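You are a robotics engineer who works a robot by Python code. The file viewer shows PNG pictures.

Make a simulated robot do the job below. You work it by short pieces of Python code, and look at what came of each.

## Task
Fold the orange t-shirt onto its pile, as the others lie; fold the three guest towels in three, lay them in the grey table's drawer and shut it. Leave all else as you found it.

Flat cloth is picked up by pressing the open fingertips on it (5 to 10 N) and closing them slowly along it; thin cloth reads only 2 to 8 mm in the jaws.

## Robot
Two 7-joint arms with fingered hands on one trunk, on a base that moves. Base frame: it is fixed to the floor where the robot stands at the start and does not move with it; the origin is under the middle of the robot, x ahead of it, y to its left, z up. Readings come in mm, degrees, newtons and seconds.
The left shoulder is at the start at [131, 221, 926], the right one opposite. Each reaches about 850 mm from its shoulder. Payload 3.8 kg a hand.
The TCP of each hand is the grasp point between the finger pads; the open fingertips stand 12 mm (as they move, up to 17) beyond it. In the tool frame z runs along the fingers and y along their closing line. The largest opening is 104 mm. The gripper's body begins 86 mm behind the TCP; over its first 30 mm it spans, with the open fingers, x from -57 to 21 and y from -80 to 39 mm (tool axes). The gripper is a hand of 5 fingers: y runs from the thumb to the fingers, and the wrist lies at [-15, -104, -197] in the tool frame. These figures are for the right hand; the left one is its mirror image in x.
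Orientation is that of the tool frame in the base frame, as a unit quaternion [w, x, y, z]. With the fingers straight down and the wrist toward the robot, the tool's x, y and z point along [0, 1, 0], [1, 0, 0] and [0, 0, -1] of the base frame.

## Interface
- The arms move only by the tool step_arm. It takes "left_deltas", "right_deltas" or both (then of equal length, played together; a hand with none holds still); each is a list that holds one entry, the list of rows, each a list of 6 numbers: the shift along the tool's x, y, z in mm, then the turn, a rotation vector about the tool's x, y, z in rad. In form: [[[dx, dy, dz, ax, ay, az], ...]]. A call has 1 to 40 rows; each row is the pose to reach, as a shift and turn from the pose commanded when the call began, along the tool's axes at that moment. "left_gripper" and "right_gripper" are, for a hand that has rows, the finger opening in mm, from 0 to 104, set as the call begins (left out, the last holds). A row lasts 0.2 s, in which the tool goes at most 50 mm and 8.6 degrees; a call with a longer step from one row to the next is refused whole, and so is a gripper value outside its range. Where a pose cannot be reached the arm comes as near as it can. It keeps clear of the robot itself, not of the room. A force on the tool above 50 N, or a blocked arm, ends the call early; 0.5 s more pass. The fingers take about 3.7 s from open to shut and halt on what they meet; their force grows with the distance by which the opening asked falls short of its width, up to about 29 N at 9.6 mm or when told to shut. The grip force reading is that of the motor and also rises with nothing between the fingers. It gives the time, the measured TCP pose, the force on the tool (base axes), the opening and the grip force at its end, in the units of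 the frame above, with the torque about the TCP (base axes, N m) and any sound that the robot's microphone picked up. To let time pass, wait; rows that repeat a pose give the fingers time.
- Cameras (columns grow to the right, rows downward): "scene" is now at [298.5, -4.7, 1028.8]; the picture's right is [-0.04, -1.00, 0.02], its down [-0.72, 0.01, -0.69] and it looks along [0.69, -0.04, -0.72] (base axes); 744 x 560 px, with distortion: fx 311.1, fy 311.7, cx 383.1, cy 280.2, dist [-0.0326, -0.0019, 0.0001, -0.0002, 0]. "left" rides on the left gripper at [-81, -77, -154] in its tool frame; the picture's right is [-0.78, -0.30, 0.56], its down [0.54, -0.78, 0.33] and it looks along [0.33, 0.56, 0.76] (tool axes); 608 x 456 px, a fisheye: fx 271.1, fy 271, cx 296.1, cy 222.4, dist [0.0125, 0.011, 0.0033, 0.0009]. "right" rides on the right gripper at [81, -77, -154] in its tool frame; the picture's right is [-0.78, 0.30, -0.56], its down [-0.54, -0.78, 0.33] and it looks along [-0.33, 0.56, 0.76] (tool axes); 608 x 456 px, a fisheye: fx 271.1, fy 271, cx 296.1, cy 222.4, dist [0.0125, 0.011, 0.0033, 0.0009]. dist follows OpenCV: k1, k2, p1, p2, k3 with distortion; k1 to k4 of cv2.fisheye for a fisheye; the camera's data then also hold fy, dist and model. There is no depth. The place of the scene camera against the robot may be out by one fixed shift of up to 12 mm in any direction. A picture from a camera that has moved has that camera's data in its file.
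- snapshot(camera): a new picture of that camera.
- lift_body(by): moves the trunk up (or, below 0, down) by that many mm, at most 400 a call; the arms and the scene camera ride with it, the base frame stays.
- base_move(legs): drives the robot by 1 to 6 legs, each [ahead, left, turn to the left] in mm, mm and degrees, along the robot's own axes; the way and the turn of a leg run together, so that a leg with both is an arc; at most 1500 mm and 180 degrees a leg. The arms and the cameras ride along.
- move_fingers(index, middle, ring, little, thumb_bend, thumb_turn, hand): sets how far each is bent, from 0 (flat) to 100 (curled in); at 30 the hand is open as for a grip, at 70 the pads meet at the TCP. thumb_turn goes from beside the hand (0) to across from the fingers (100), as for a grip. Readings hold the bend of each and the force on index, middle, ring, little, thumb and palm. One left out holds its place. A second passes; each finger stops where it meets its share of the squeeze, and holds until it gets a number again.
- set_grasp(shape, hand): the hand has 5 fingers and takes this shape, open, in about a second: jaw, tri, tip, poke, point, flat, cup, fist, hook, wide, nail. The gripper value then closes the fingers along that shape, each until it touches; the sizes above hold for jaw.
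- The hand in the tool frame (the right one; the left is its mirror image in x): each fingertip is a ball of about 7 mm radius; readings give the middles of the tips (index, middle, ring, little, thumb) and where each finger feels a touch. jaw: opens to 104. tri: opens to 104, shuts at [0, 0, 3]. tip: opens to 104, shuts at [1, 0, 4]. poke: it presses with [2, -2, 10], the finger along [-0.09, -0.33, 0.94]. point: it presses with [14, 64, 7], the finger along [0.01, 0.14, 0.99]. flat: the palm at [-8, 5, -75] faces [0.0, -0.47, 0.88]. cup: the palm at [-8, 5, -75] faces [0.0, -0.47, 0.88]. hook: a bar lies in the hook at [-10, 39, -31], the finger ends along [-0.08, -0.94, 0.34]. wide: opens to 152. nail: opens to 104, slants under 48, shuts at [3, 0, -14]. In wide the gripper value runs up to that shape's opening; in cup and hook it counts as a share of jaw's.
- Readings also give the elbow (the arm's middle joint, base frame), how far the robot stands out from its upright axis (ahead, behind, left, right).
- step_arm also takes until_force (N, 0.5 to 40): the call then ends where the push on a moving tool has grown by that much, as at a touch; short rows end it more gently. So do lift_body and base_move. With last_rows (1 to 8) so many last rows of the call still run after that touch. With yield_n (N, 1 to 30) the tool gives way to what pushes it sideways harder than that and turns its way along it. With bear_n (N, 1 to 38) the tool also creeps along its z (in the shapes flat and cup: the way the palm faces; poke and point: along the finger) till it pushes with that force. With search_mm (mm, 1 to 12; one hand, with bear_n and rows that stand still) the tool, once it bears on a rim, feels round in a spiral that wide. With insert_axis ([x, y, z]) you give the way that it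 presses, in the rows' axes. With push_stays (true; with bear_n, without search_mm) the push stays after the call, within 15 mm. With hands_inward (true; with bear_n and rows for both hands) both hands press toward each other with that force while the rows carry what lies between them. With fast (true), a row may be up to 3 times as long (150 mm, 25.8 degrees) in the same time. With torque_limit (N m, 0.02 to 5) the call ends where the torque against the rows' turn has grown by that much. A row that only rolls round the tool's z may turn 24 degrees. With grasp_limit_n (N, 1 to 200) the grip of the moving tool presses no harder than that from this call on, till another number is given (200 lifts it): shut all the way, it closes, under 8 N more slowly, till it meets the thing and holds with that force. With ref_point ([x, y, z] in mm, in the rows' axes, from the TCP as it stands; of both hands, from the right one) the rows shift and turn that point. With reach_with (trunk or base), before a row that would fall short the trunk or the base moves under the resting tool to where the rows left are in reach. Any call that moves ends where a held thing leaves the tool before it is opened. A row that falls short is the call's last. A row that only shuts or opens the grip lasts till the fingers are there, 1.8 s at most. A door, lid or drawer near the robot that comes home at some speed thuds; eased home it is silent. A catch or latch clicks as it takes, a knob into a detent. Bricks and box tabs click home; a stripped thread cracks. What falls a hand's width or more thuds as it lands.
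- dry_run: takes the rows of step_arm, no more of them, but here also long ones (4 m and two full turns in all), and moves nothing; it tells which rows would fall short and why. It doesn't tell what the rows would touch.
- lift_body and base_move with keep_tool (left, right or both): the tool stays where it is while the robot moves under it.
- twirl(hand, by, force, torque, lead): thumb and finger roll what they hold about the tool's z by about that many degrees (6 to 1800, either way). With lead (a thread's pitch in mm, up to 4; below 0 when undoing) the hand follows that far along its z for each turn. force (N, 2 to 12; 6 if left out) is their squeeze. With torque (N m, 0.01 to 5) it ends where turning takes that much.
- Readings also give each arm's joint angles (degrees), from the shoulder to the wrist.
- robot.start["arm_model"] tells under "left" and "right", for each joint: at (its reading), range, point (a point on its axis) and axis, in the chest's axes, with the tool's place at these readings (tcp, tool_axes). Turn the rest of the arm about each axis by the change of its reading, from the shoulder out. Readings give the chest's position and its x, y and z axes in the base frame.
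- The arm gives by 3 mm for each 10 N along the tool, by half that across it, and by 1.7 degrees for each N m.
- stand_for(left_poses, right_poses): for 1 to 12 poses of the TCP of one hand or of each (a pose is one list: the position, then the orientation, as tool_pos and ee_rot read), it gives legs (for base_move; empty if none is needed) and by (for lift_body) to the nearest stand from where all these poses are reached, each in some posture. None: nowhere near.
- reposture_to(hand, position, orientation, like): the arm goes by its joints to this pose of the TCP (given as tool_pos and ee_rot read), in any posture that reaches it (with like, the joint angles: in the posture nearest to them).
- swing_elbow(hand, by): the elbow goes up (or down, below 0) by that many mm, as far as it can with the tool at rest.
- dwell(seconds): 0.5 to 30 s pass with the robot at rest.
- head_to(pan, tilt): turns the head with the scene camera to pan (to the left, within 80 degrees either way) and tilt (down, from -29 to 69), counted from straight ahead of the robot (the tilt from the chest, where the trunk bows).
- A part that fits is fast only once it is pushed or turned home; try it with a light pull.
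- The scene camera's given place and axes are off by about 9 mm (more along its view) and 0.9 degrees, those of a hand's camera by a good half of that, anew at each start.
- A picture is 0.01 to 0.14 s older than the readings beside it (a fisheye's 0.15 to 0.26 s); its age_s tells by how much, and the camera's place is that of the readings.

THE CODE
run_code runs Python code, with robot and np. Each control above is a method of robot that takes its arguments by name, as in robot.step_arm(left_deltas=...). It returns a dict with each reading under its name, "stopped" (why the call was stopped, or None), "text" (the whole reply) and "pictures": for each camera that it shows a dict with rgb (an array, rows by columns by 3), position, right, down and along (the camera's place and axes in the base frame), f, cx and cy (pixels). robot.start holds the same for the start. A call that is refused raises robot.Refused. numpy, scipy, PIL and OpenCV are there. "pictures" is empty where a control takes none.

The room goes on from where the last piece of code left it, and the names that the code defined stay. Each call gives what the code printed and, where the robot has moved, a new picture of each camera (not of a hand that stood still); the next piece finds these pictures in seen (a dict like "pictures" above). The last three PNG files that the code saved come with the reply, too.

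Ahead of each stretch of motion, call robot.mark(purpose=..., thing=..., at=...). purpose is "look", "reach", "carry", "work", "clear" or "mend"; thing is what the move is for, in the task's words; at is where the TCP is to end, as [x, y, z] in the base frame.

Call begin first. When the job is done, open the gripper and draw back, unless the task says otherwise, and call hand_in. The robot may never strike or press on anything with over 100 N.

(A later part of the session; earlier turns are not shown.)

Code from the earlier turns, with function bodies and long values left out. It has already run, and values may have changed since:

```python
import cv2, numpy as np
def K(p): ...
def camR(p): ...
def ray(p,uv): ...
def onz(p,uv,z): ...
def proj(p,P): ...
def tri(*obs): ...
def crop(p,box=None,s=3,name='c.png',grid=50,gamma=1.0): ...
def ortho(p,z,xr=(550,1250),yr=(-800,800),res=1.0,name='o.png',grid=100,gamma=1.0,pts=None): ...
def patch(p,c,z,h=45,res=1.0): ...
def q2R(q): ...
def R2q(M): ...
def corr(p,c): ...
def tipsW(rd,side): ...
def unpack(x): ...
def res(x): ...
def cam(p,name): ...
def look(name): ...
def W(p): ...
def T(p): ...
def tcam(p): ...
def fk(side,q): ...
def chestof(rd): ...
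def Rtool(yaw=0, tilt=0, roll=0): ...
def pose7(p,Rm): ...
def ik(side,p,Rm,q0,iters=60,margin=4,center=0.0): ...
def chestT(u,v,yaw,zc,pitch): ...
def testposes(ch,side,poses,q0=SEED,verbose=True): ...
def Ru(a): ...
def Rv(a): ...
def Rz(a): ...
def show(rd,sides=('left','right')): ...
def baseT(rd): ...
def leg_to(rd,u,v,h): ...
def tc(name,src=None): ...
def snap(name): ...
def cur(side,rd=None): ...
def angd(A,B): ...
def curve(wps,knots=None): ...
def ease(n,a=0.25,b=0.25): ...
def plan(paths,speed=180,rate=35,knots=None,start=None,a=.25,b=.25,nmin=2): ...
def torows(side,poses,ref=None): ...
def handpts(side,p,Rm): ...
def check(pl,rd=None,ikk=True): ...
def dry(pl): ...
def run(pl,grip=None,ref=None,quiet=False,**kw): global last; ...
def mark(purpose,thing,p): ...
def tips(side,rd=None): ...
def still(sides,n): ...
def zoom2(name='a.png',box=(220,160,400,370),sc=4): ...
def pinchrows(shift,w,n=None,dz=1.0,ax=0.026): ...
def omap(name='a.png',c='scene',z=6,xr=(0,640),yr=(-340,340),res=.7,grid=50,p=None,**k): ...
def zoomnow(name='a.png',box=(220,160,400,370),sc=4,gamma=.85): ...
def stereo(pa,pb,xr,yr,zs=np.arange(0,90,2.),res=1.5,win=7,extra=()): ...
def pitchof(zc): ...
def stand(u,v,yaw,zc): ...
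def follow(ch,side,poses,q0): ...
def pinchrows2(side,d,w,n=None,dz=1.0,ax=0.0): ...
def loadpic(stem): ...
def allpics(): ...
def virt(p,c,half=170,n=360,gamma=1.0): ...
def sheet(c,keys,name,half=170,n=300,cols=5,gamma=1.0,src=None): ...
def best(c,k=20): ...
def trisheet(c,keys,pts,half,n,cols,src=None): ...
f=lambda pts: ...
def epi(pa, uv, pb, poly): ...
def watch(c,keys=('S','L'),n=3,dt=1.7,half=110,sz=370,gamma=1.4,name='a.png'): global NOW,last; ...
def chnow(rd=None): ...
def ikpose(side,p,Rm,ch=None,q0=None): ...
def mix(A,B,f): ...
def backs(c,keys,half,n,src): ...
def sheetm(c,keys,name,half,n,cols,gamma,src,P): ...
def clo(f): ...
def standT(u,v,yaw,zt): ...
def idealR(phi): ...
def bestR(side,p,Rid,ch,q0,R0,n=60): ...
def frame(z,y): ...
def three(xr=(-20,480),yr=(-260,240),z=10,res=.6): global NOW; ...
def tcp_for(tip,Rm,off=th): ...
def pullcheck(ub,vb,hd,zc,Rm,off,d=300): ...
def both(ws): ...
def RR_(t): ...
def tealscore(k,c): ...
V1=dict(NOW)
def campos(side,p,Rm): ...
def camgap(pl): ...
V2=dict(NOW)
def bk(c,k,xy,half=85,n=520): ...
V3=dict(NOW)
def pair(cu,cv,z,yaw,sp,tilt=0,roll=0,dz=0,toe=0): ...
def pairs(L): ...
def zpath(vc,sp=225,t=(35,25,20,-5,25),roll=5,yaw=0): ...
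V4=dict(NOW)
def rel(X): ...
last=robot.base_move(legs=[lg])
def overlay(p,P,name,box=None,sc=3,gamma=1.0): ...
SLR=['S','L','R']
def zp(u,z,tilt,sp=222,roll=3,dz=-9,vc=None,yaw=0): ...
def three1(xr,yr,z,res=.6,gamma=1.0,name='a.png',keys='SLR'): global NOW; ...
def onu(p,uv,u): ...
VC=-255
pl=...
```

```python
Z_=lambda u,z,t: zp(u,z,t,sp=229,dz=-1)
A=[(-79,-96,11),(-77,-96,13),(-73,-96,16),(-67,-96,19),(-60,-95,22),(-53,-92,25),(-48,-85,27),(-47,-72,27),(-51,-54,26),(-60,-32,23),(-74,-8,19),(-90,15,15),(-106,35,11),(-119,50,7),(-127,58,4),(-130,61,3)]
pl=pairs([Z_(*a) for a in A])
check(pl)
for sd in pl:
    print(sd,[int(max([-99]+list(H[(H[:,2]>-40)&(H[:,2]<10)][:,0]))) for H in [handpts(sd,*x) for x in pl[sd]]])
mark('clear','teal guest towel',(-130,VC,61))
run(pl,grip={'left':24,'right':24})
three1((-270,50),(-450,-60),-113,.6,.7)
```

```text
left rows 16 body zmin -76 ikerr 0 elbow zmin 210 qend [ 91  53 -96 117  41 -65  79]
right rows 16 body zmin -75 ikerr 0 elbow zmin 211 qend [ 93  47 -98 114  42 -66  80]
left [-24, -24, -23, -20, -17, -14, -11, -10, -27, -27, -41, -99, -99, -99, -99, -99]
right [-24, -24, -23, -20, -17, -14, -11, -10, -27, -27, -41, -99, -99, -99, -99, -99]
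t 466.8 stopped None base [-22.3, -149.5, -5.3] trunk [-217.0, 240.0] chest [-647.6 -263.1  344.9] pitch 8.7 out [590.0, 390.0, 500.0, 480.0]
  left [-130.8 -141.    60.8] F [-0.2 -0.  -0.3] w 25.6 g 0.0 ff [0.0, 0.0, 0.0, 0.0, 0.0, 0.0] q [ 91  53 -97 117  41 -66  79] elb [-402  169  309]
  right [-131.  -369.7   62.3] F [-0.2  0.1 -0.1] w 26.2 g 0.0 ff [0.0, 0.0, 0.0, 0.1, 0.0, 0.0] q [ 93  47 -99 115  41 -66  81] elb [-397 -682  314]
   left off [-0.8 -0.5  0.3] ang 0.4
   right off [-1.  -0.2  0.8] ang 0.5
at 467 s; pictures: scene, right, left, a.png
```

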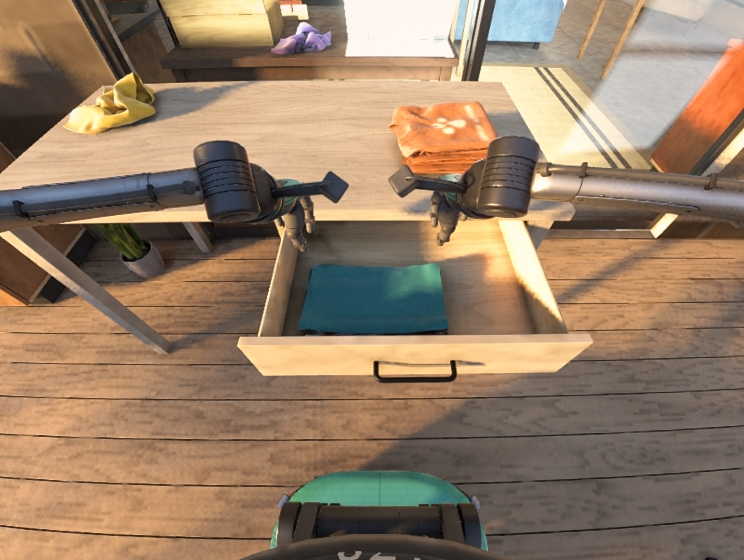

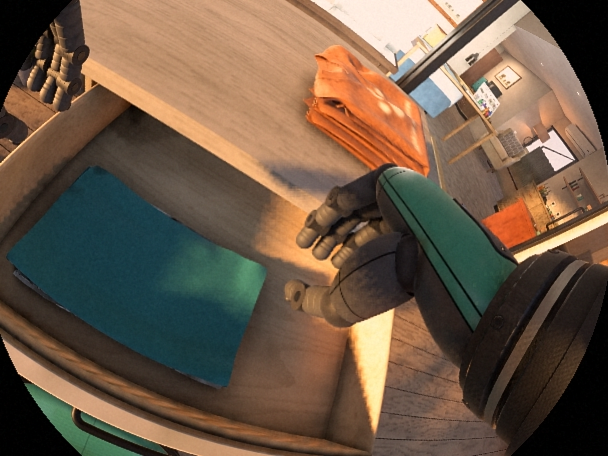

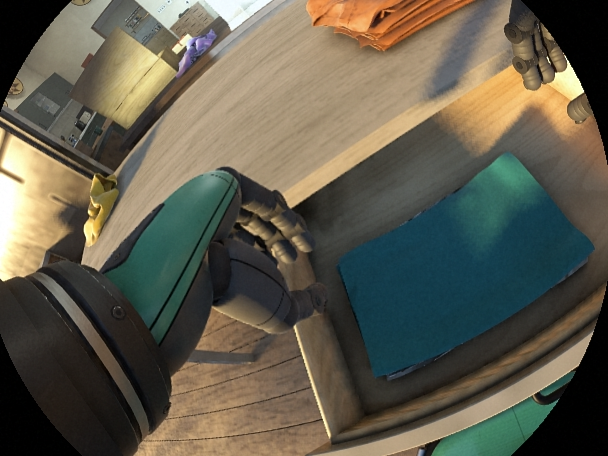

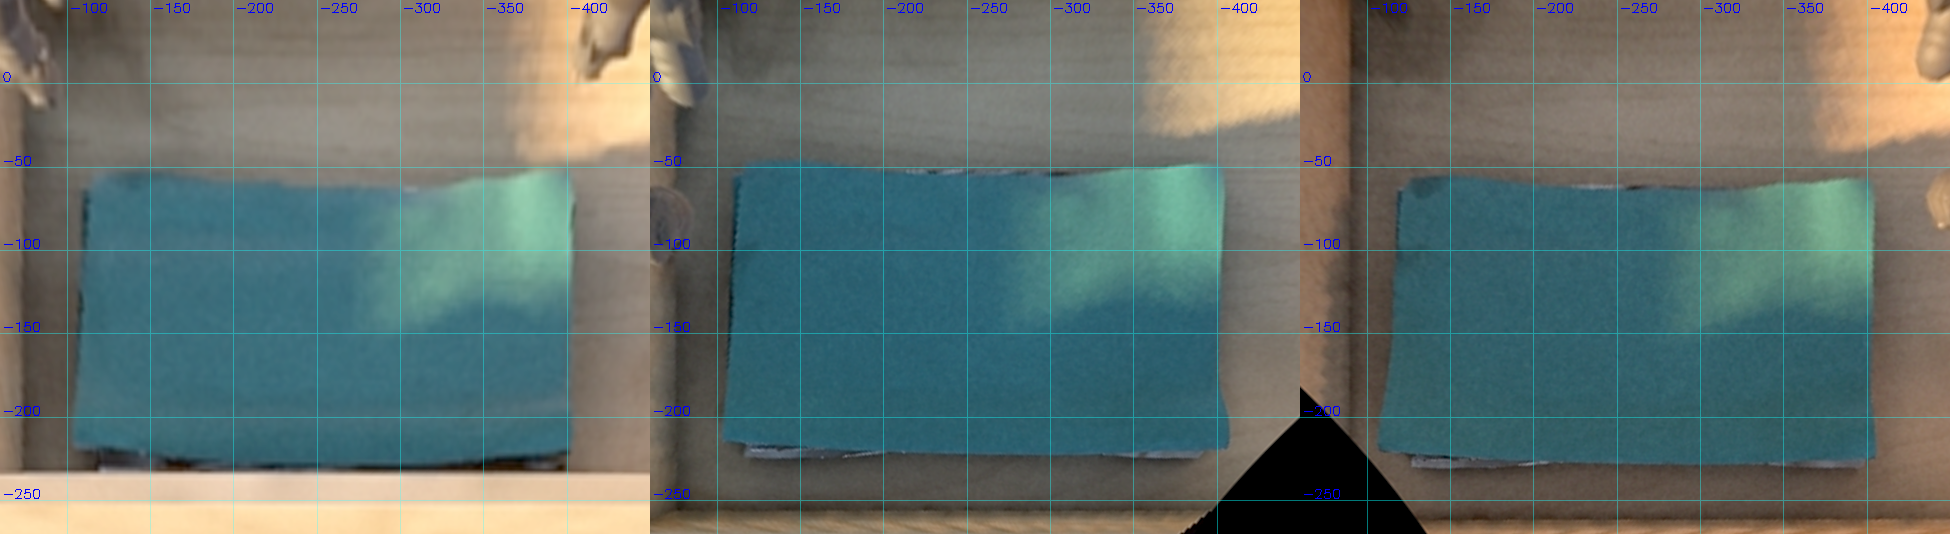

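```python
AP=allpics()
cy=(470,530,40)
ky=best(cy,24);print([(k,np.round(AP[k]['position']).astype(int).tolist()) for k in ky])
sheet(cy,ky[:24],'a.png',200,320,6,1.3)
```

```text
[('545_left', [215, 498, 234]), ('538_left', [103, 514, 293]), ('555_left', [96, 531, 351]), ('381_left', [325, 61, 180]), ('376_left', [299, 66, 221]), ('556_right', [41, 429, 344]), ('059_right', [317, 27, 176]), ('325_left', [172, 94, 230]), ('256_right', [209, 45, 175]), ('450_left', [-9, 364, 300]), ('311_left', [207, 50, 202]), ('432_left', [-19, 279, 285]), ('332_left', [61, 101, 196]), ('251_right', [169, 24, 215]), ('239_left', [181, 259, 511]), ('366_left', [148, 82, 317]), ('347_left', [70, 73, 176]), ('390_left', [53, 96, 202]), ('017_left', [298, 23, 376]), ('361_left', [18, 99, 165]), ('340_left', [50, 77, 226]), ('355_left', [9, 104, 207]), ('415_left', [-5, 99, 148]), ('335_left', [7, 80, 197])]
at 467 s; pictures: a.png
```

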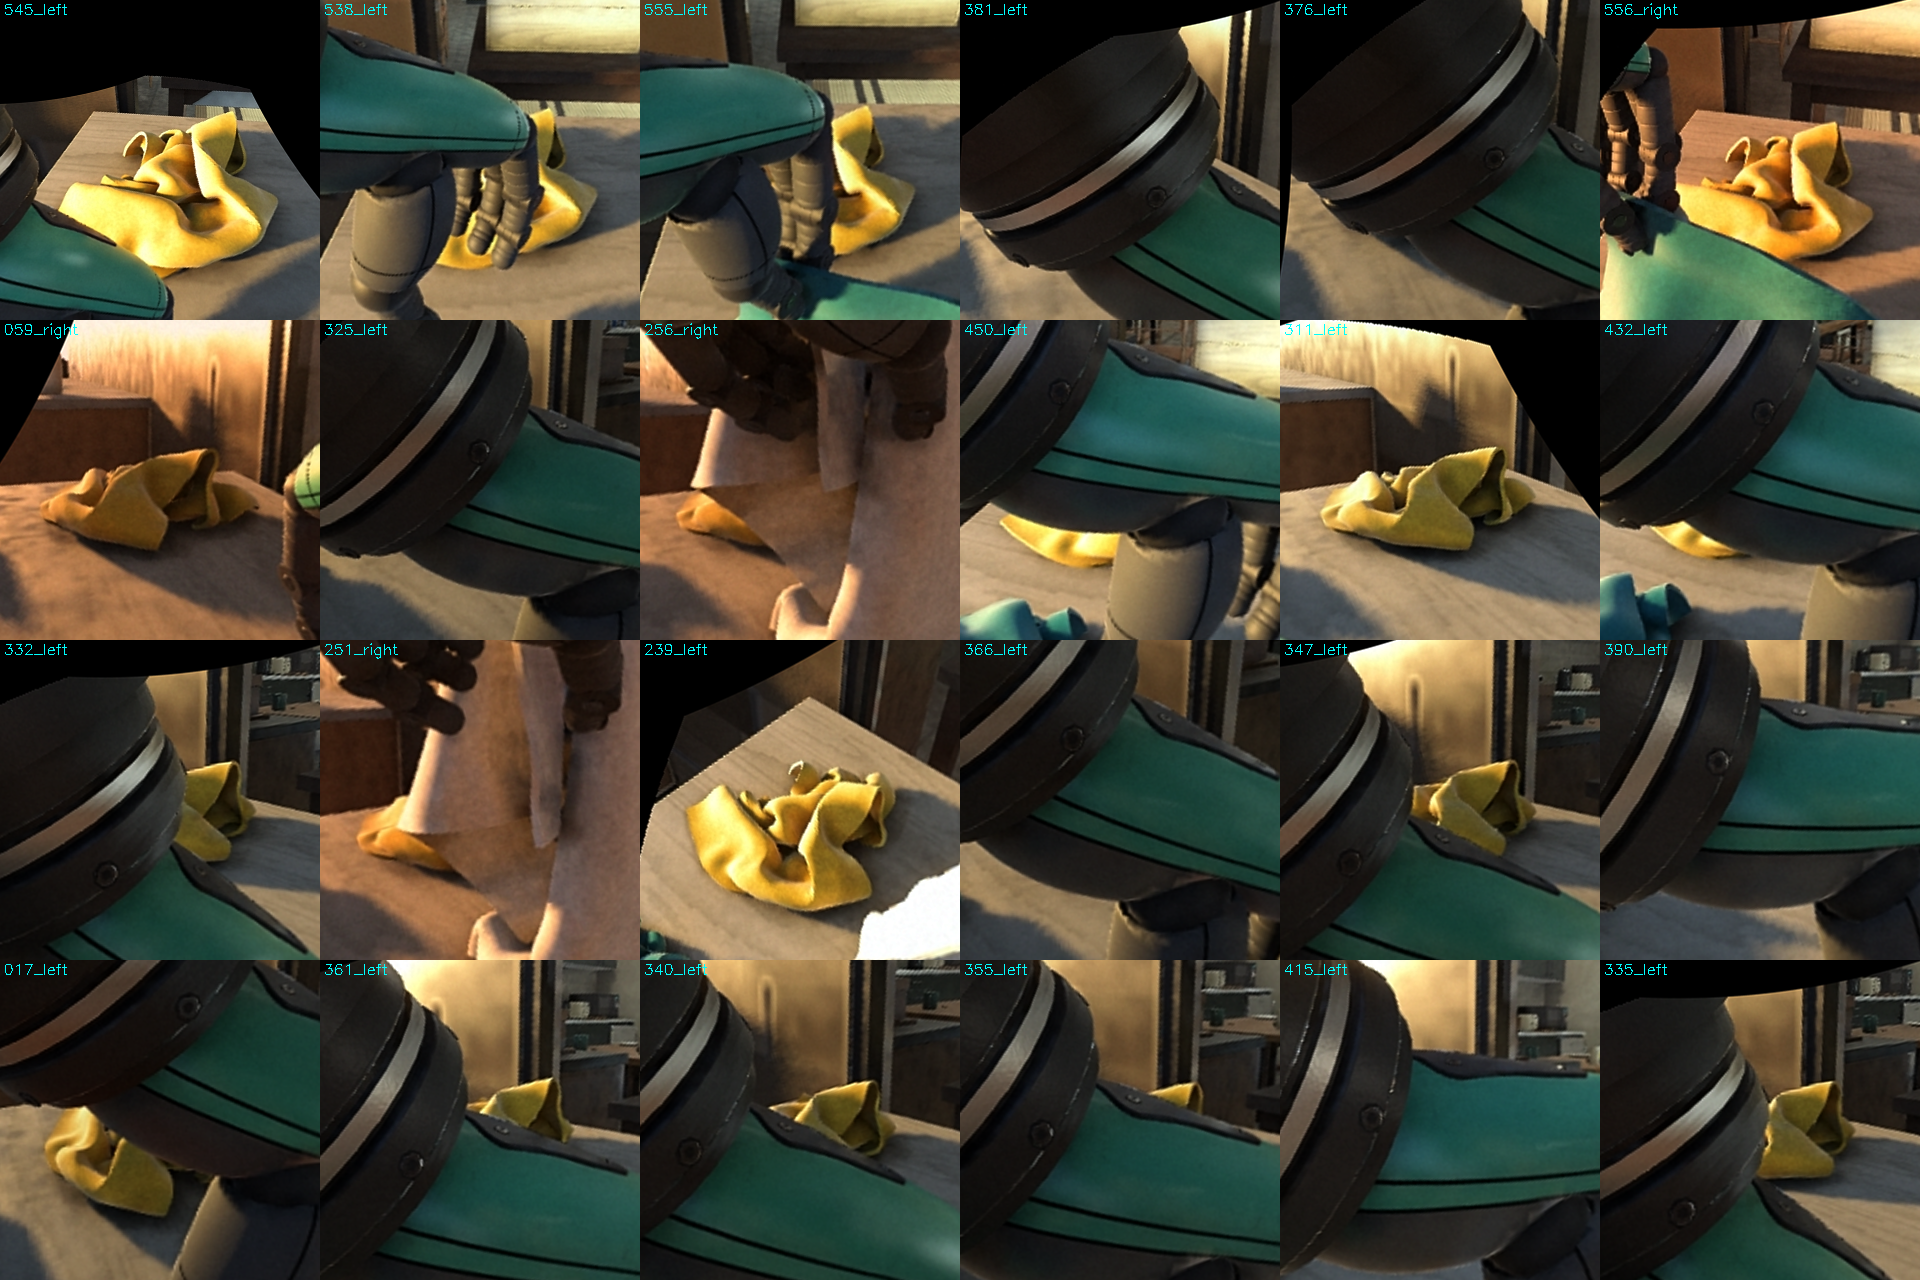

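```python
src=dict(AP);src.update({'L3':V3['L'],'R2':V2['R'],'R3':V3['R'],'S1':V1['S'],'S3':V3['S'],'L1':V1['L']})
cy=(460,510,35)
ky=['L3','556_right','S1','239_left','311_left','059_right']
sheet(cy,ky,'a.png',175,640,3,1.3,src)
omap('b.png',p=V3['L'],z=30,xr=(280,700),yr=(340,700),res=.4)
omap('c.png',p=AP['239_left'],z=30,xr=(280,700),yr=(340,700),res=.4)
```

```text
at 467 s; pictures: a.png, b.png, c.png
```

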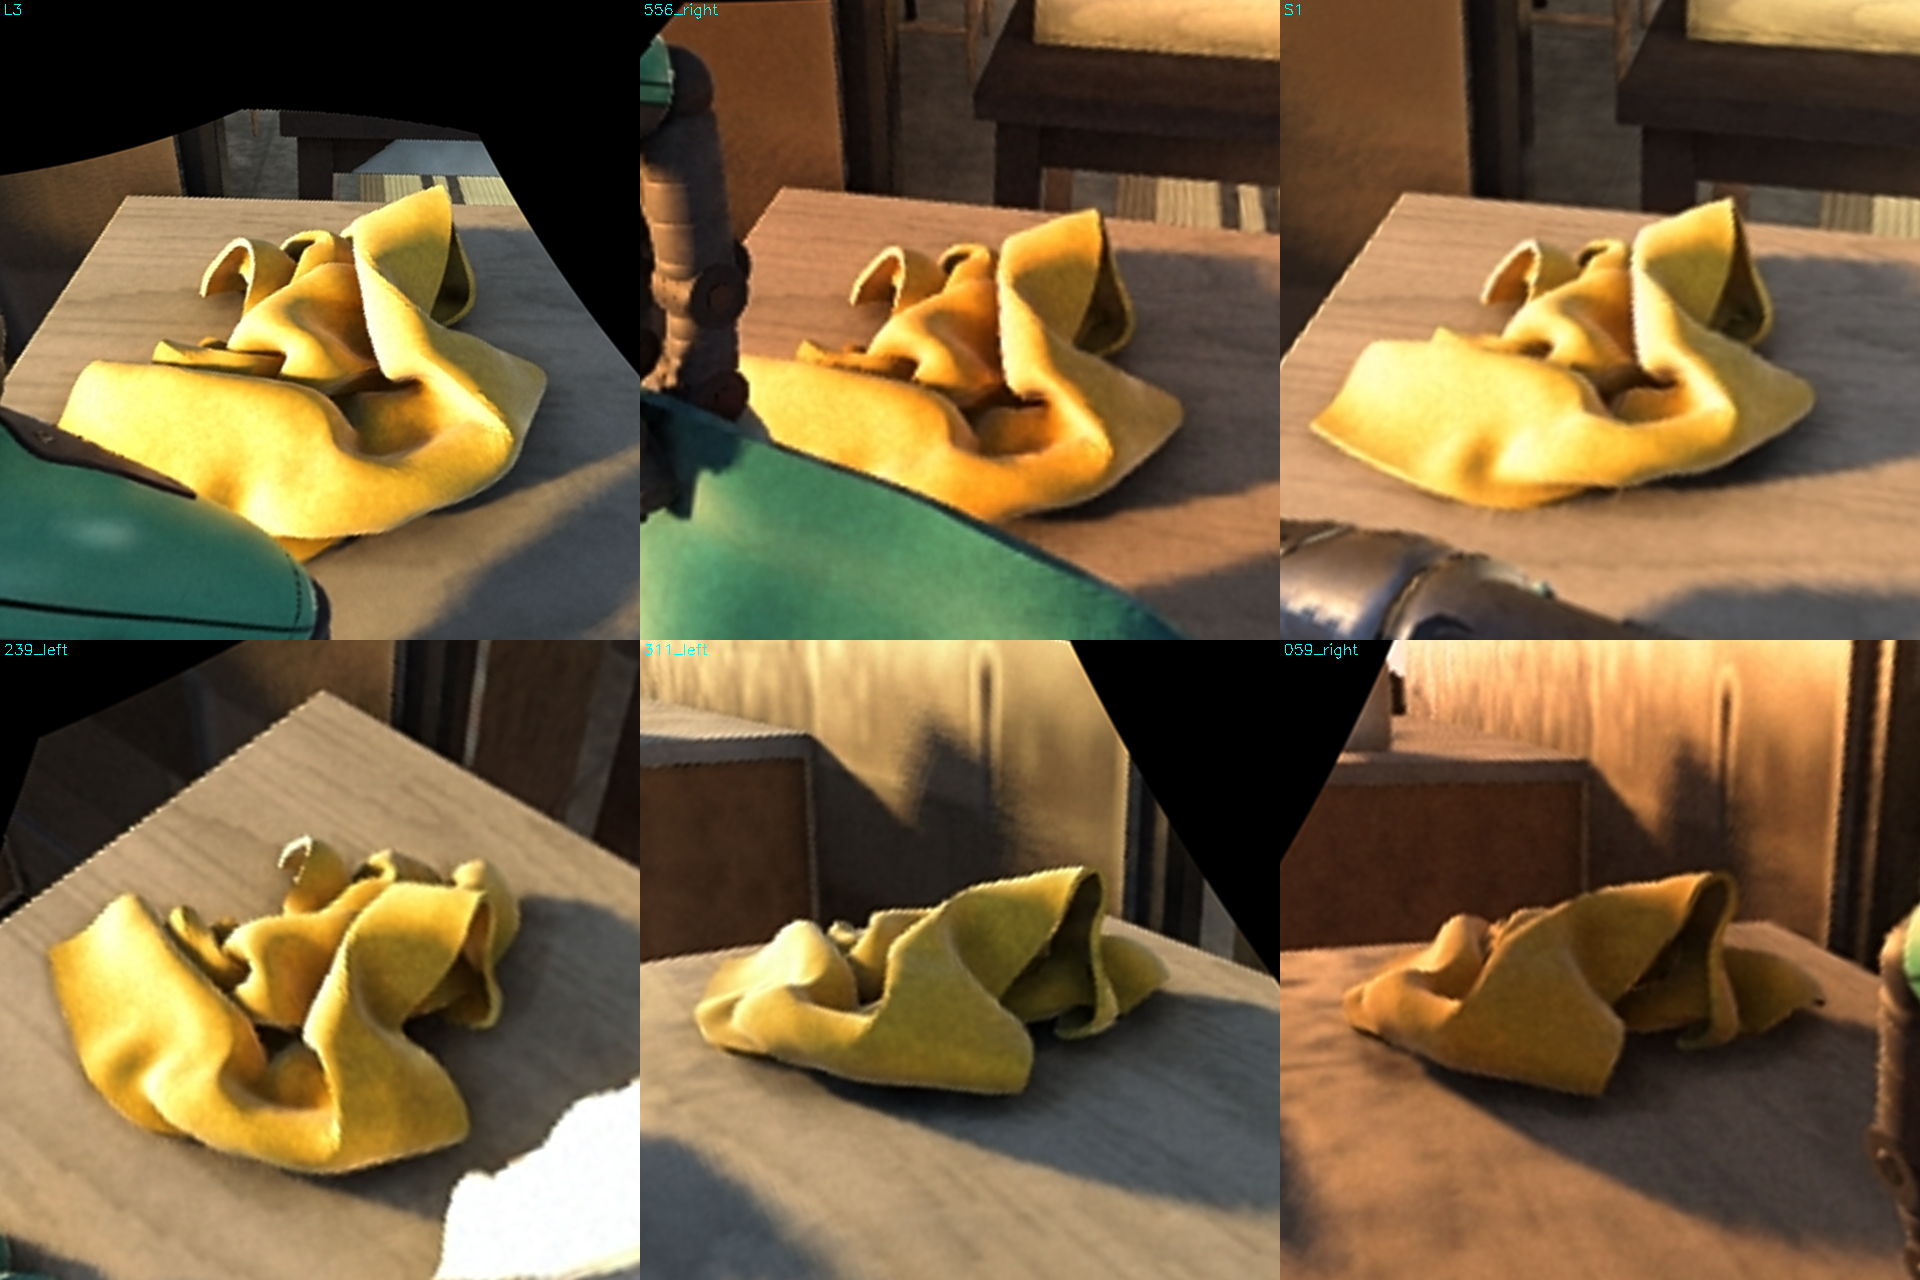

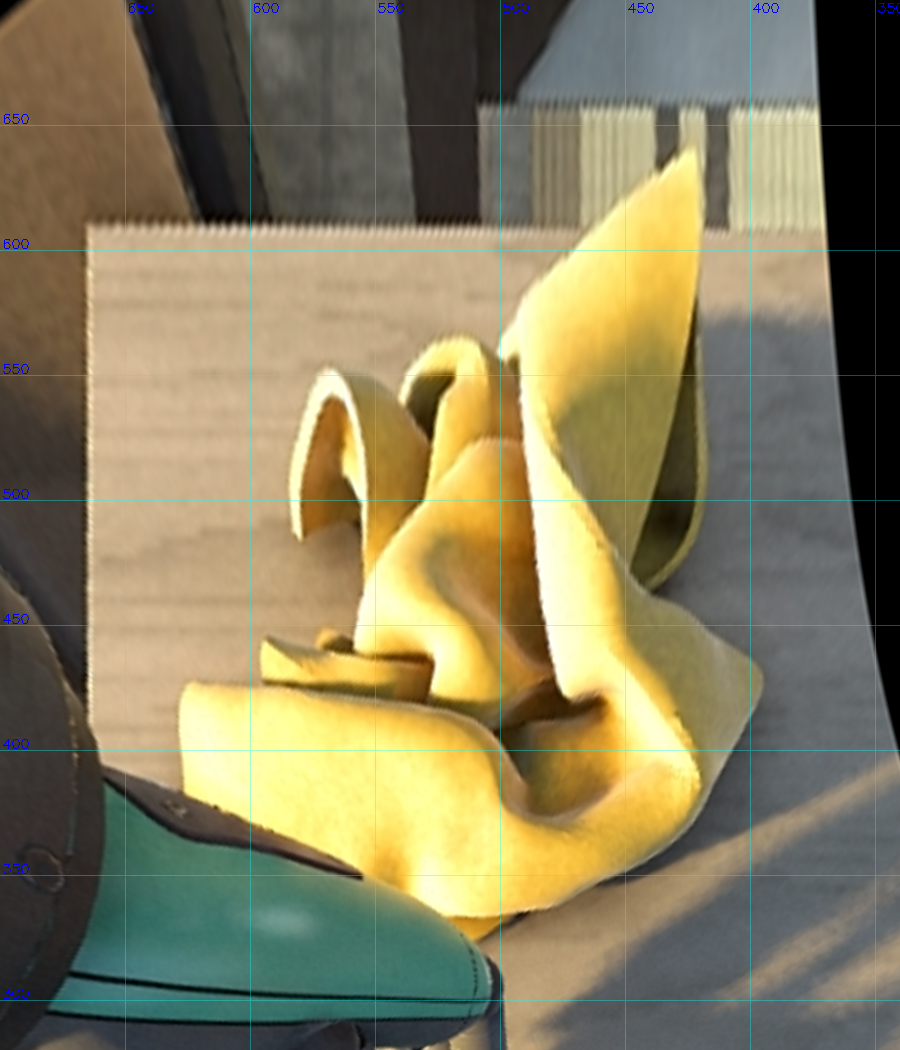

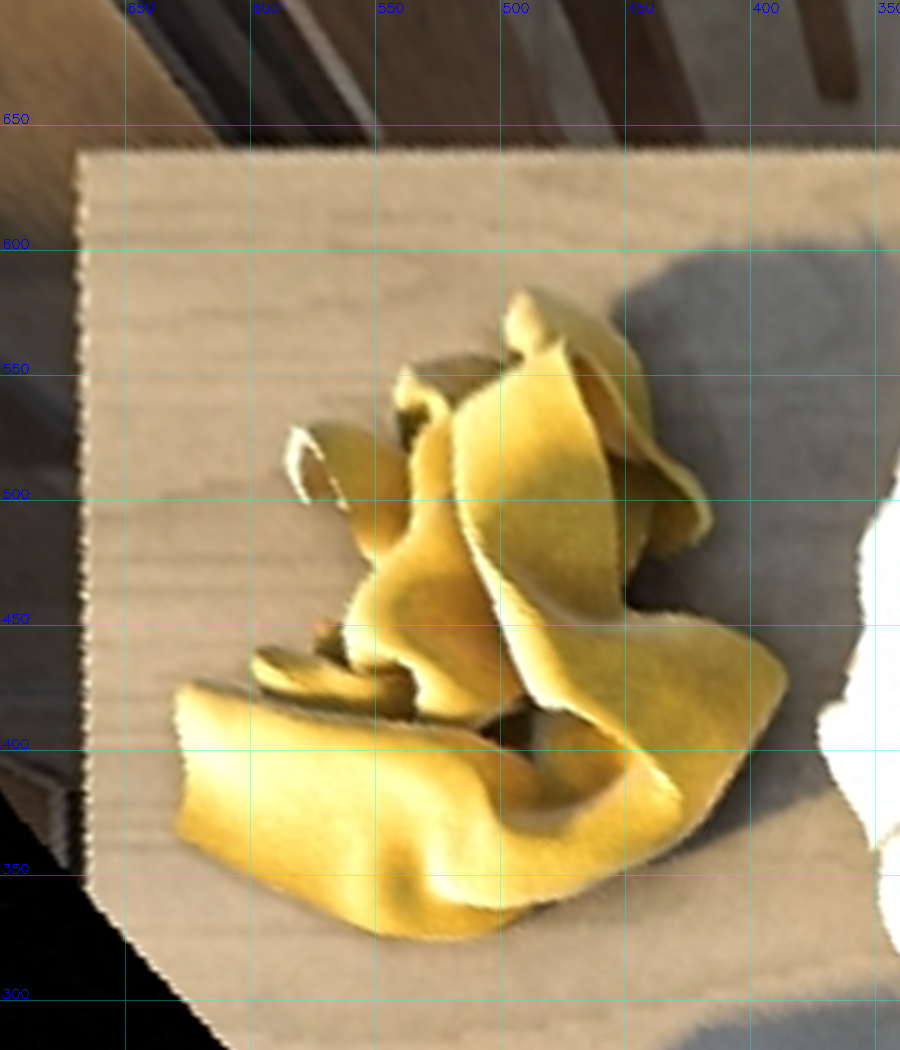

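```python
for nm,pts in [('Ca',[(203,297),(853,304),(1484,303),(283,868)]),('Ca3',[(203,297),(853,304),(1484,303)]),('curl top',[(240,240),(893,249),(1530,242),(305,838)]),('Cb',[(1822,995),(1168,972)]),('Cb3',[(1822,995),(1168,972),(520,905)]),
  ('arch',[(441,186),(1095,210),(1729,199),(485,890),(1087,868),(1715,873)]),('right pt',[(546,376),(1183,412),(1813,395),(468,1122),(1032,1045),(1622,1035)]),('left pt',[(1311,424),(50,948)]),('ridge left',[(95,363),(1375,342),(130,895),(800,921),(1465,916)]),('small',[(162,342),(806,341),(1440,329),(180,907),(842,925)]),('arch2',[(312,232),(968,246),(1605,241),(385,851)]),('foot',[(462,318),(1120,350),(1760,340),(492,1025),(1100,1032),(1722,1040)])]:
    X,e=trisheet(cy,ky,pts,175,640,3,src);print(nm,X.round(),e)
ky2=['L3','556_right','S1','239_left','311_left','059_right']
sheet((530,520,30),ky2,'a.png',85,620,3,1.3,src)
```

```text
Ca [517. 591.   2.] [2.3, 5.6, 2.1, 1.9]
Ca3 [505. 587.  10.] [3.3, 4.8, 2.2]
curl top [506. 560.  54.] [2.2, 6.4, 0.5, 4.9]
Cb [579. 476.  16.] [2.1, 2.1]
Cb3 [568. 457.  24.] [3.4, 4.5, 5.3]
arch [502. 446.  94.] [1.5, 6.3, 0.5, 10.1, 4.3, 3.3]
right pt [431. 391.  28.] [2.6, 11.2, 6.4, 6.0, 5.4, 8.7]
left pt [379. 650.   3.] [0.9, 0.9]
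ridge left [410. 618.  40.] [3.8, 3.5, 8.9, 3.2, 7.1]
small [427. 589.  40.] [3.2, 5.6, 1.9, 4.8, 3.4]
arch2 [532. 521.  46.] [3.0, 7.5, 0.4, 8.0]
foot [495. 423.  12.] [1.2, 9.5, 1.4, 7.5, 4.0, 3.1]
at 467 s; pictures: a.png
```

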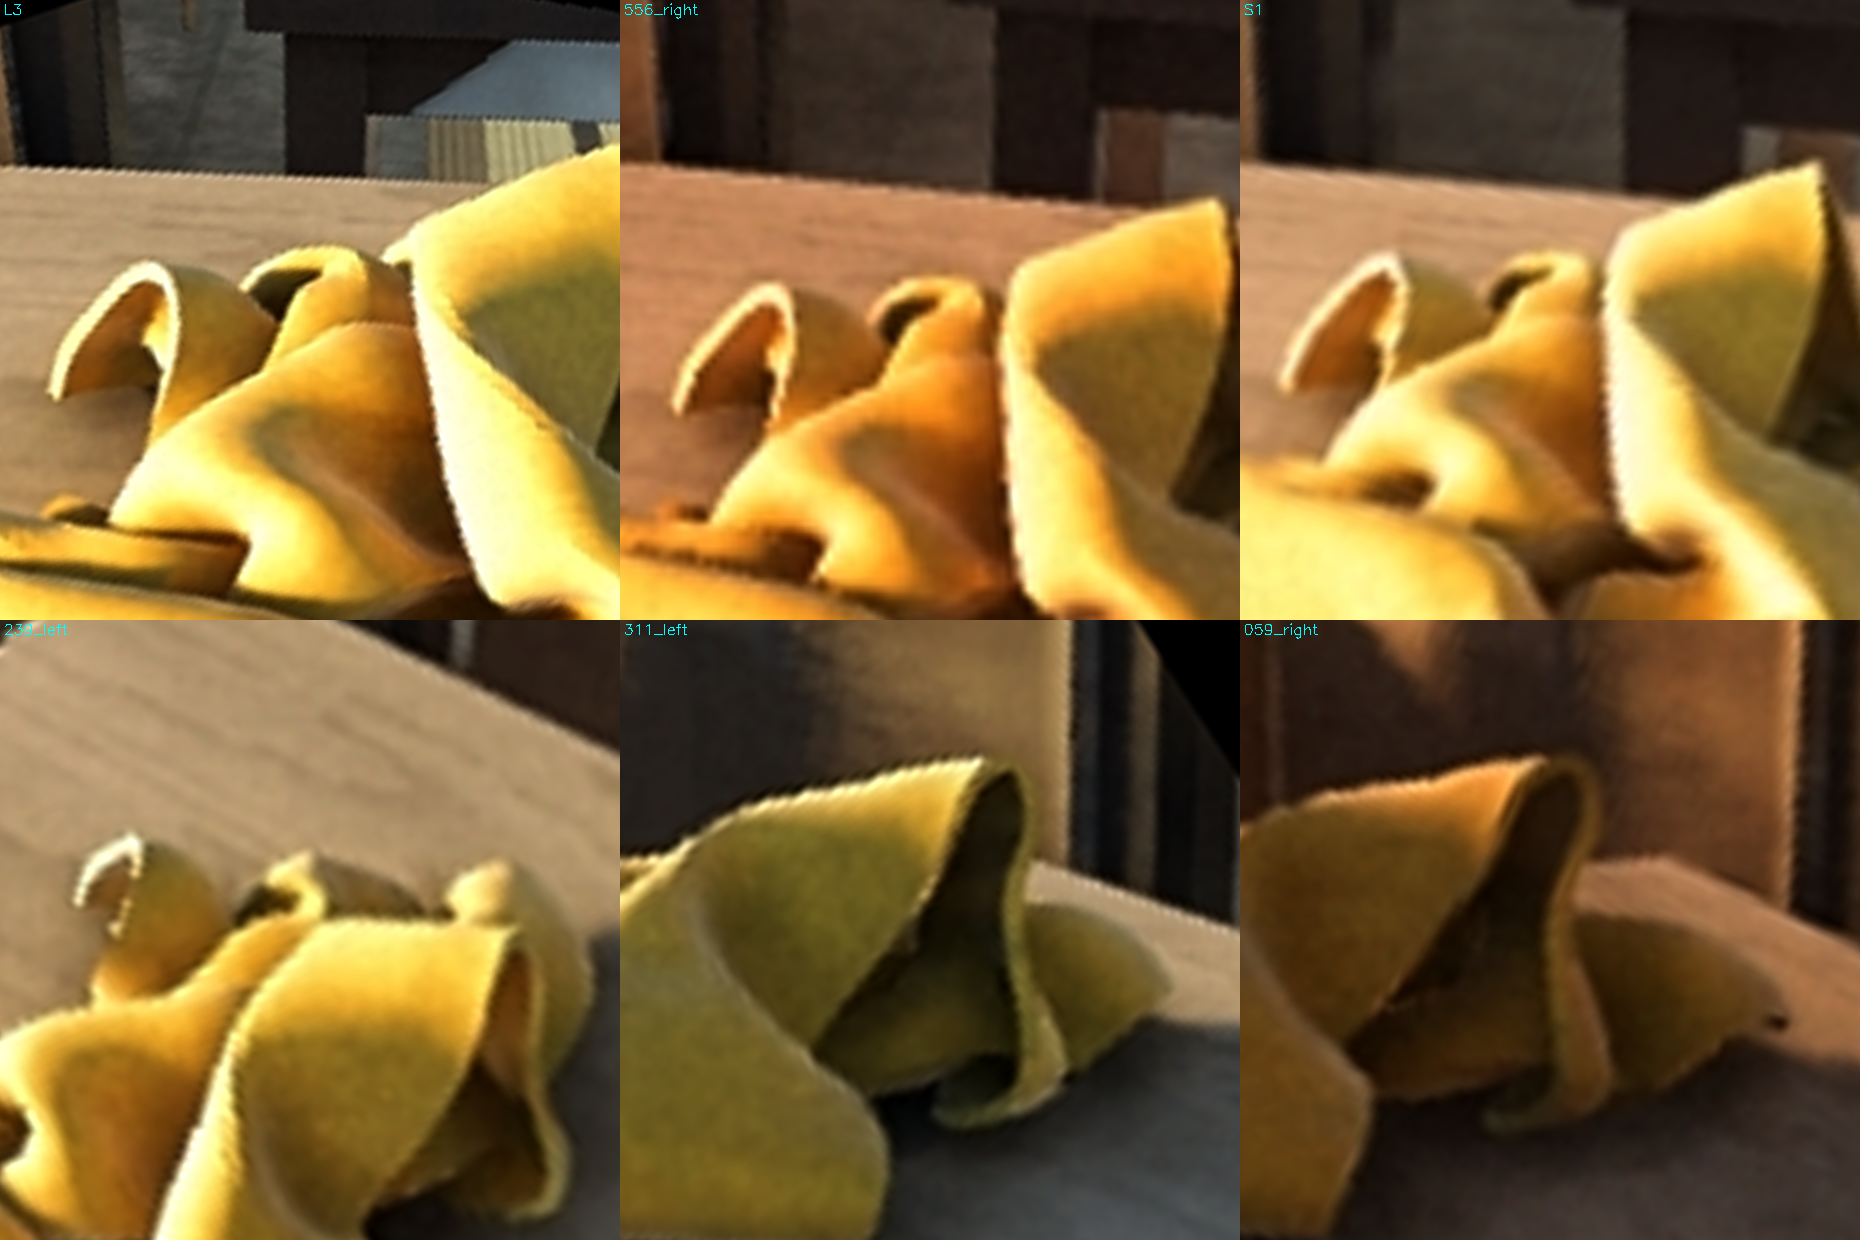

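```python
src.update({'S4':V4['S'],'R4':V4['R'],'L4':V4['L'],'S2':V2['S']})
kk=['450_left','432_left','R3','R2','L3','S1','S4','162_scene','239_left','R4','556_right','311_left']
sheet((360,580,12),kk,'a.png',100,470,4,1.6,src)
```

```text
at 467 s; pictures: a.png
```

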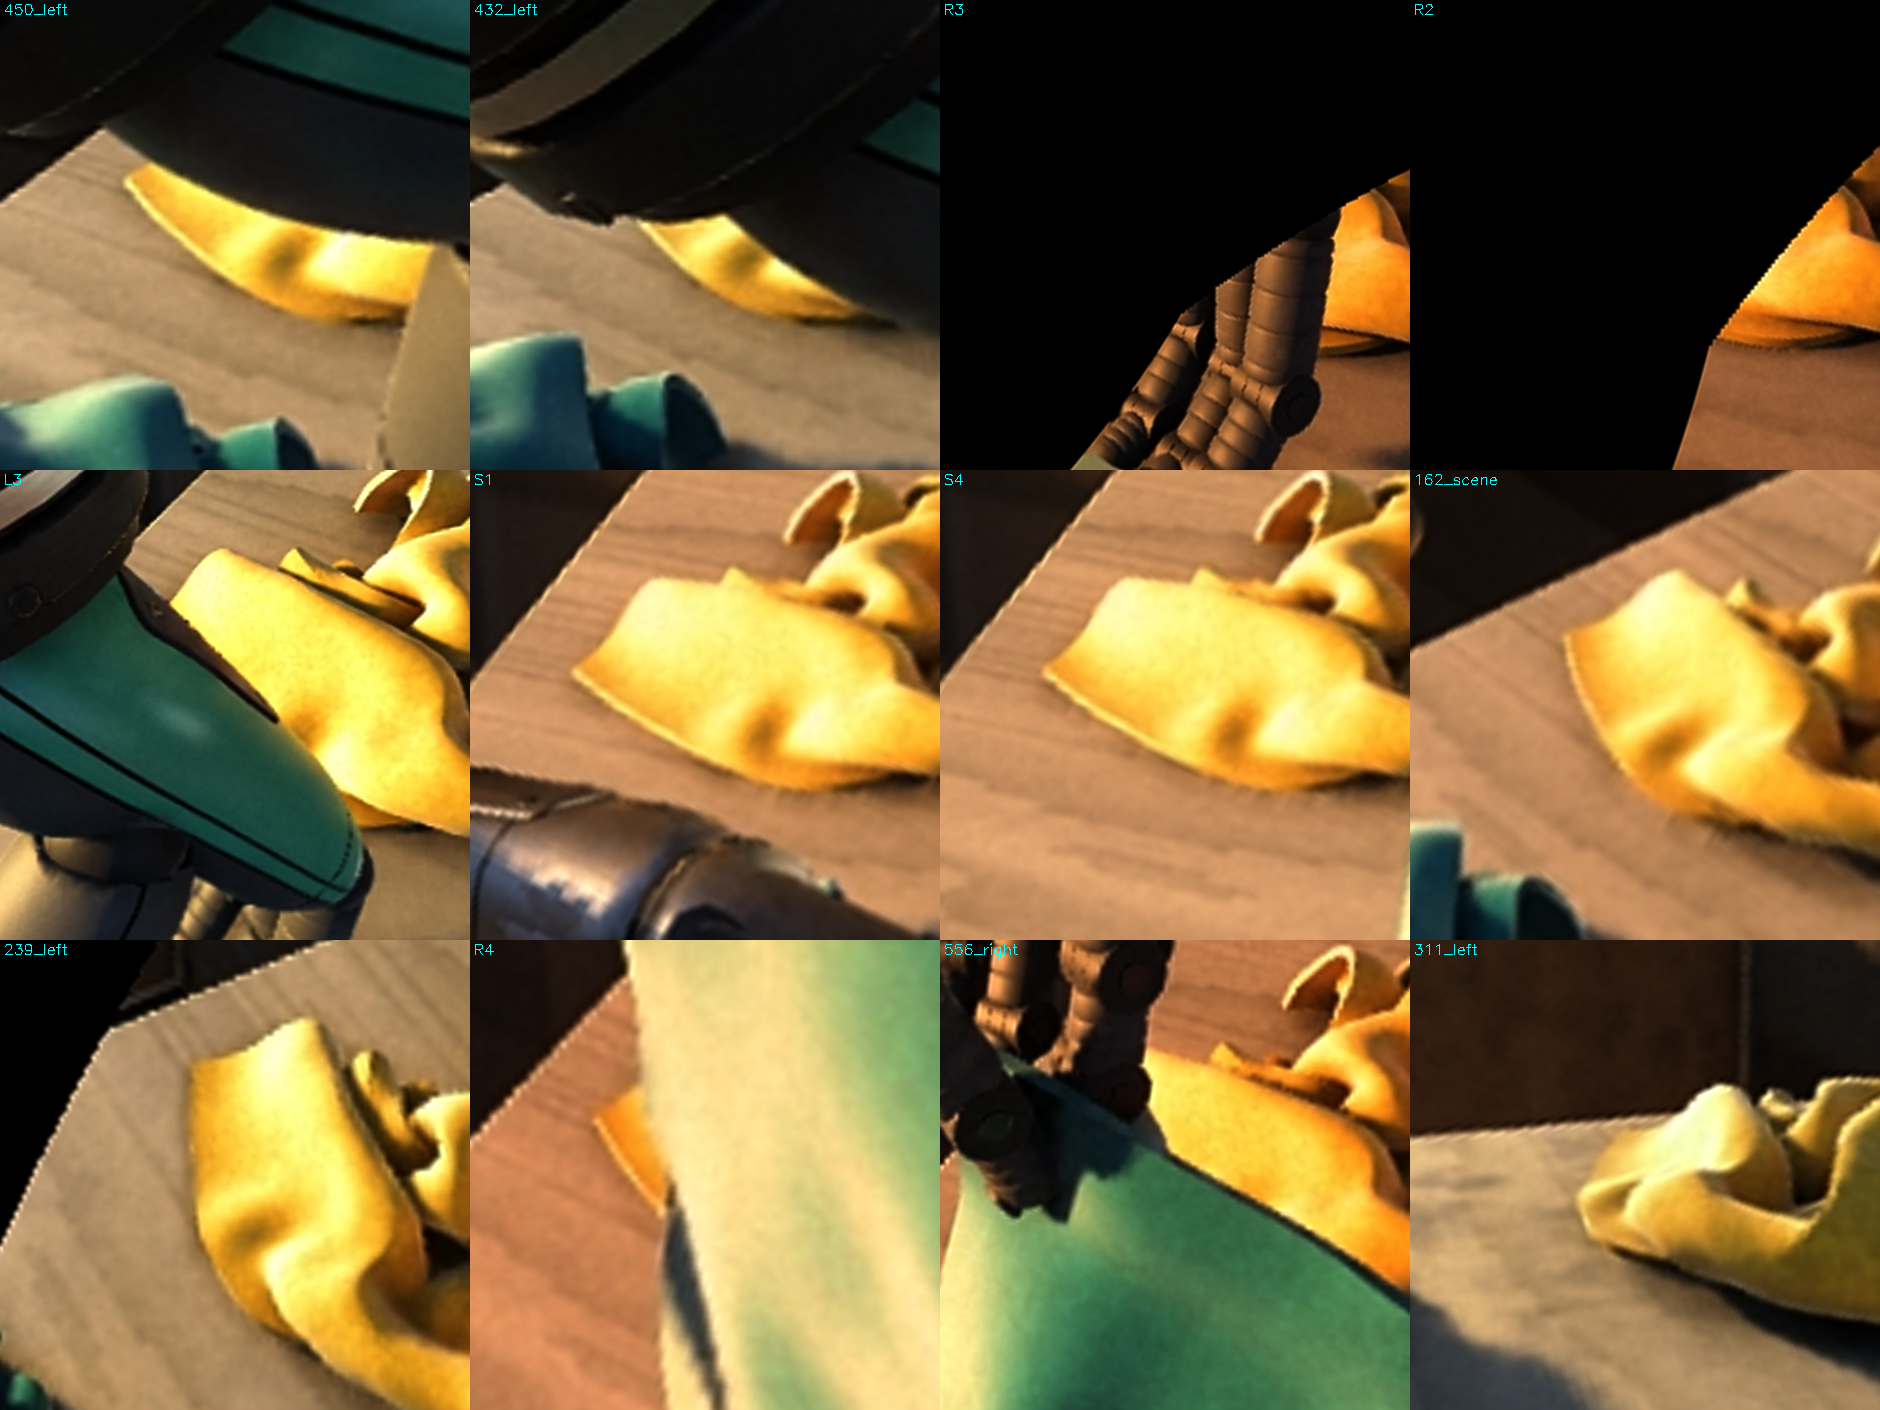

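```python
cq=(360,580,12)
print('Q1',trisheet(cq,kk,[(124,181),(572,672),(1043,672),(1565,635),(192,1062),(595,1118)],100,470,4,src))
pa=src['239_left'];b239=virt(pa,cq,100,470)[1];b450=virt(src['450_left'],cq,100,470)[1];bS1=virt(src['S1'],cq,100,470)[1]
for q in [(192,122),(191,170),(193,220),(197,275),(210,320),(240,365),(275,395)]: print('near edge',onz(pa,b239(*q),8).round())
for q in [(124,181),(150,222),(200,265),(260,300),(330,321),(400,318)]: print('450',onz(src['450_left'],b450(*q),8).round())
for q in [(225,117),(265,100),(305,80)]: print('left edge',epi(pa,b239(*q),src['S1'],[bS1(*x) for x in [(102,202),(130,175),(155,135),(185,108),(230,108)]]))
def clear_drive(b0,b1,n=60):
    d=np.array(b1[:2])-b0[:2];dh=np.radians(b1[2]-b0[2]);out=[]
    for t in np.linspace(0,1,n):
        if abs(dh)<1e-3: p=np.array(b0[:2])+d*t
        else:
            k=np.sin(dh*t/2)/np.sin(dh/2);p=np.array(b0[:2])+k*(Rz(np.degrees(dh*(t-1)/2))[:2,:2]@d)
        Rb=Rz(b0[2]+np.degrees(dh)*t)[:2,:2]
        O=np.array([(-290,v) for v in np.linspace(-620,-37,30)]+[(u,-50) for u in np.linspace(-290,0,15)]+[(-333,v) for v in np.linspace(-400,-258,8)])
        Q=(O-p)@Rb
        out.append(np.hypot(np.maximum(np.maximum(Q[:,0]-170,-250-Q[:,0]),0),np.maximum(abs(Q[:,1])-130,0)).min())
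    return round(min(out))
b0=baseT(last)
print('earlier',clear_drive(np.array([-354.7,426.7,-19.3]),(-660,-260,0)))
qL=last['left_joint angles']
for b1 in [(-340,420,-15),(-330,450,-20),(-330,480,-20),(-330,500,-15),(-300,480,-20),(-340,500,-10),(-320,520,-25)]:
    ch=standT(*b1,344);e,q,el=ikpose('left',(366,600,16),Rtool(-30,10),ch,qL)
    cor=np.array(b1[:2])+Rz(b1[2])[:2,:2]@np.array([235,280.])
    print(b1,clear_drive(b0,b1),round(e),q.round().astype(int),el.round(),cor.round())
```

```text
Q1 (array([371.1, 645.4,   7.9]), [4.1, 1.3, 1.1, 1.0, 4.2, 6.5])
near edge [[375. 648.   8.]]
near edge [[362. 623.   8.]]
near edge [[350. 598.   8.]]
near edge [[337. 572.   8.]]
near edge [[331. 549.   8.]]
near edge [[332. 524.   8.]]
near edge [[337. 506.   8.]]
450 [[378. 650.   8.]]
450 [[355. 620.   8.]]
450 [[338. 584.   8.]]
450 [[330. 551.   8.]]
450 [[332. 520.   8.]]
450 [[347. 497.   8.]]
left edge (array([388.2, 639.4,  12.5]), [0.0, 0.0])
left edge (array([411.7, 643.7,   6.9]), [0.0, 0.0])
left edge (array([435.6, 647.3,   3.7]), [0.5, 0.5])
earlier 84
(-340, 420, -15) 65 0 [ 80  63 -90  79  82 -26   4] [-27. 822. 290.] [-41. 630.]
(-330, 450, -20) 80 0 [ 79  71 -90  88  70 -26  18] [ -7. 851. 298.] [-13. 633.]
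(-330, 480, -20) 88 0 [ 79  68 -90  89  64 -28  26] [  4. 869. 294.] [-13. 663.]
(-330, 500, -15) 79 0 [ 80  57 -89  84  62 -30  26] [  4. 875. 282.] [-31. 710.]
(-300, 480, -20) 73 0 [ 78  72 -90  97  56 -28  34] [ 18. 885. 298.] [ 17. 663.]
(-340, 500, -10) 72 0 [ 81  46 -89  75  68 -30  18] [ -9. 860. 275.] [-60. 735.]
(-320, 520, -25) 107 0 [ 77  73 -89  96  52 -30  39] [ 30. 898. 298.] [ 11. 674.]
at 467 s; pictures: none, as the robot has not moved
```

```python
b1=(-345,450,-20)
e,q,el=ikpose('left',(370,612,16),Rtool(-27,10),standT(*b1,344),qL);print(e,q.round(),clear_drive(b0,b1))
lg=leg_to(last,*b1);print(lg)
mark('reach','yellow guest towel',(200,375,61))
last=robot.base_move(legs=[lg]);show(last,('left','right'));print(baseT(last))
NOW={'S':snap('scene'),'L':snap('left'),'R':snap('right')};Y1=dict(NOW)
sheet((440,520,30),SLR,'a.png',175,640,3,1.4,NOW)
```

```text
1.7390516680537128e-13 [ 79.  69. -90.  84.  71. -26.  19.] 88
[183.6344628428608, 763.1711914308916, -18.62]
t 471.1 stopped None base [349.5, 521.6, -25.4] trunk [-217.0, 239.0] chest [-325.6  427.5  345. ] pitch 8.6 out [590.0, 370.0, 500.0, 480.0]
  left [202.4 363.1  61.3] F [ 0.1  0.1 -0.2] w 25.6 g 0.0 ff [0.0, 0.0, 0.0, 0.0, 0.0, 0.0] q [ 91  53 -97 117  41 -66  79] elb [ 55 747 309]
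  right [122.8 148.4  61.8] F [-0.3  0.3  0.1] w 26.2 g 0.0 ff [0.0, 0.0, 0.0, 0.0, 0.0, 0.0] q [ 93  47 -99 114  41 -65  81] elb [-234  -52  314]
[-340.5  432.2  -21.5]
at 471 s; pictures: scene, right, left, a.png
```

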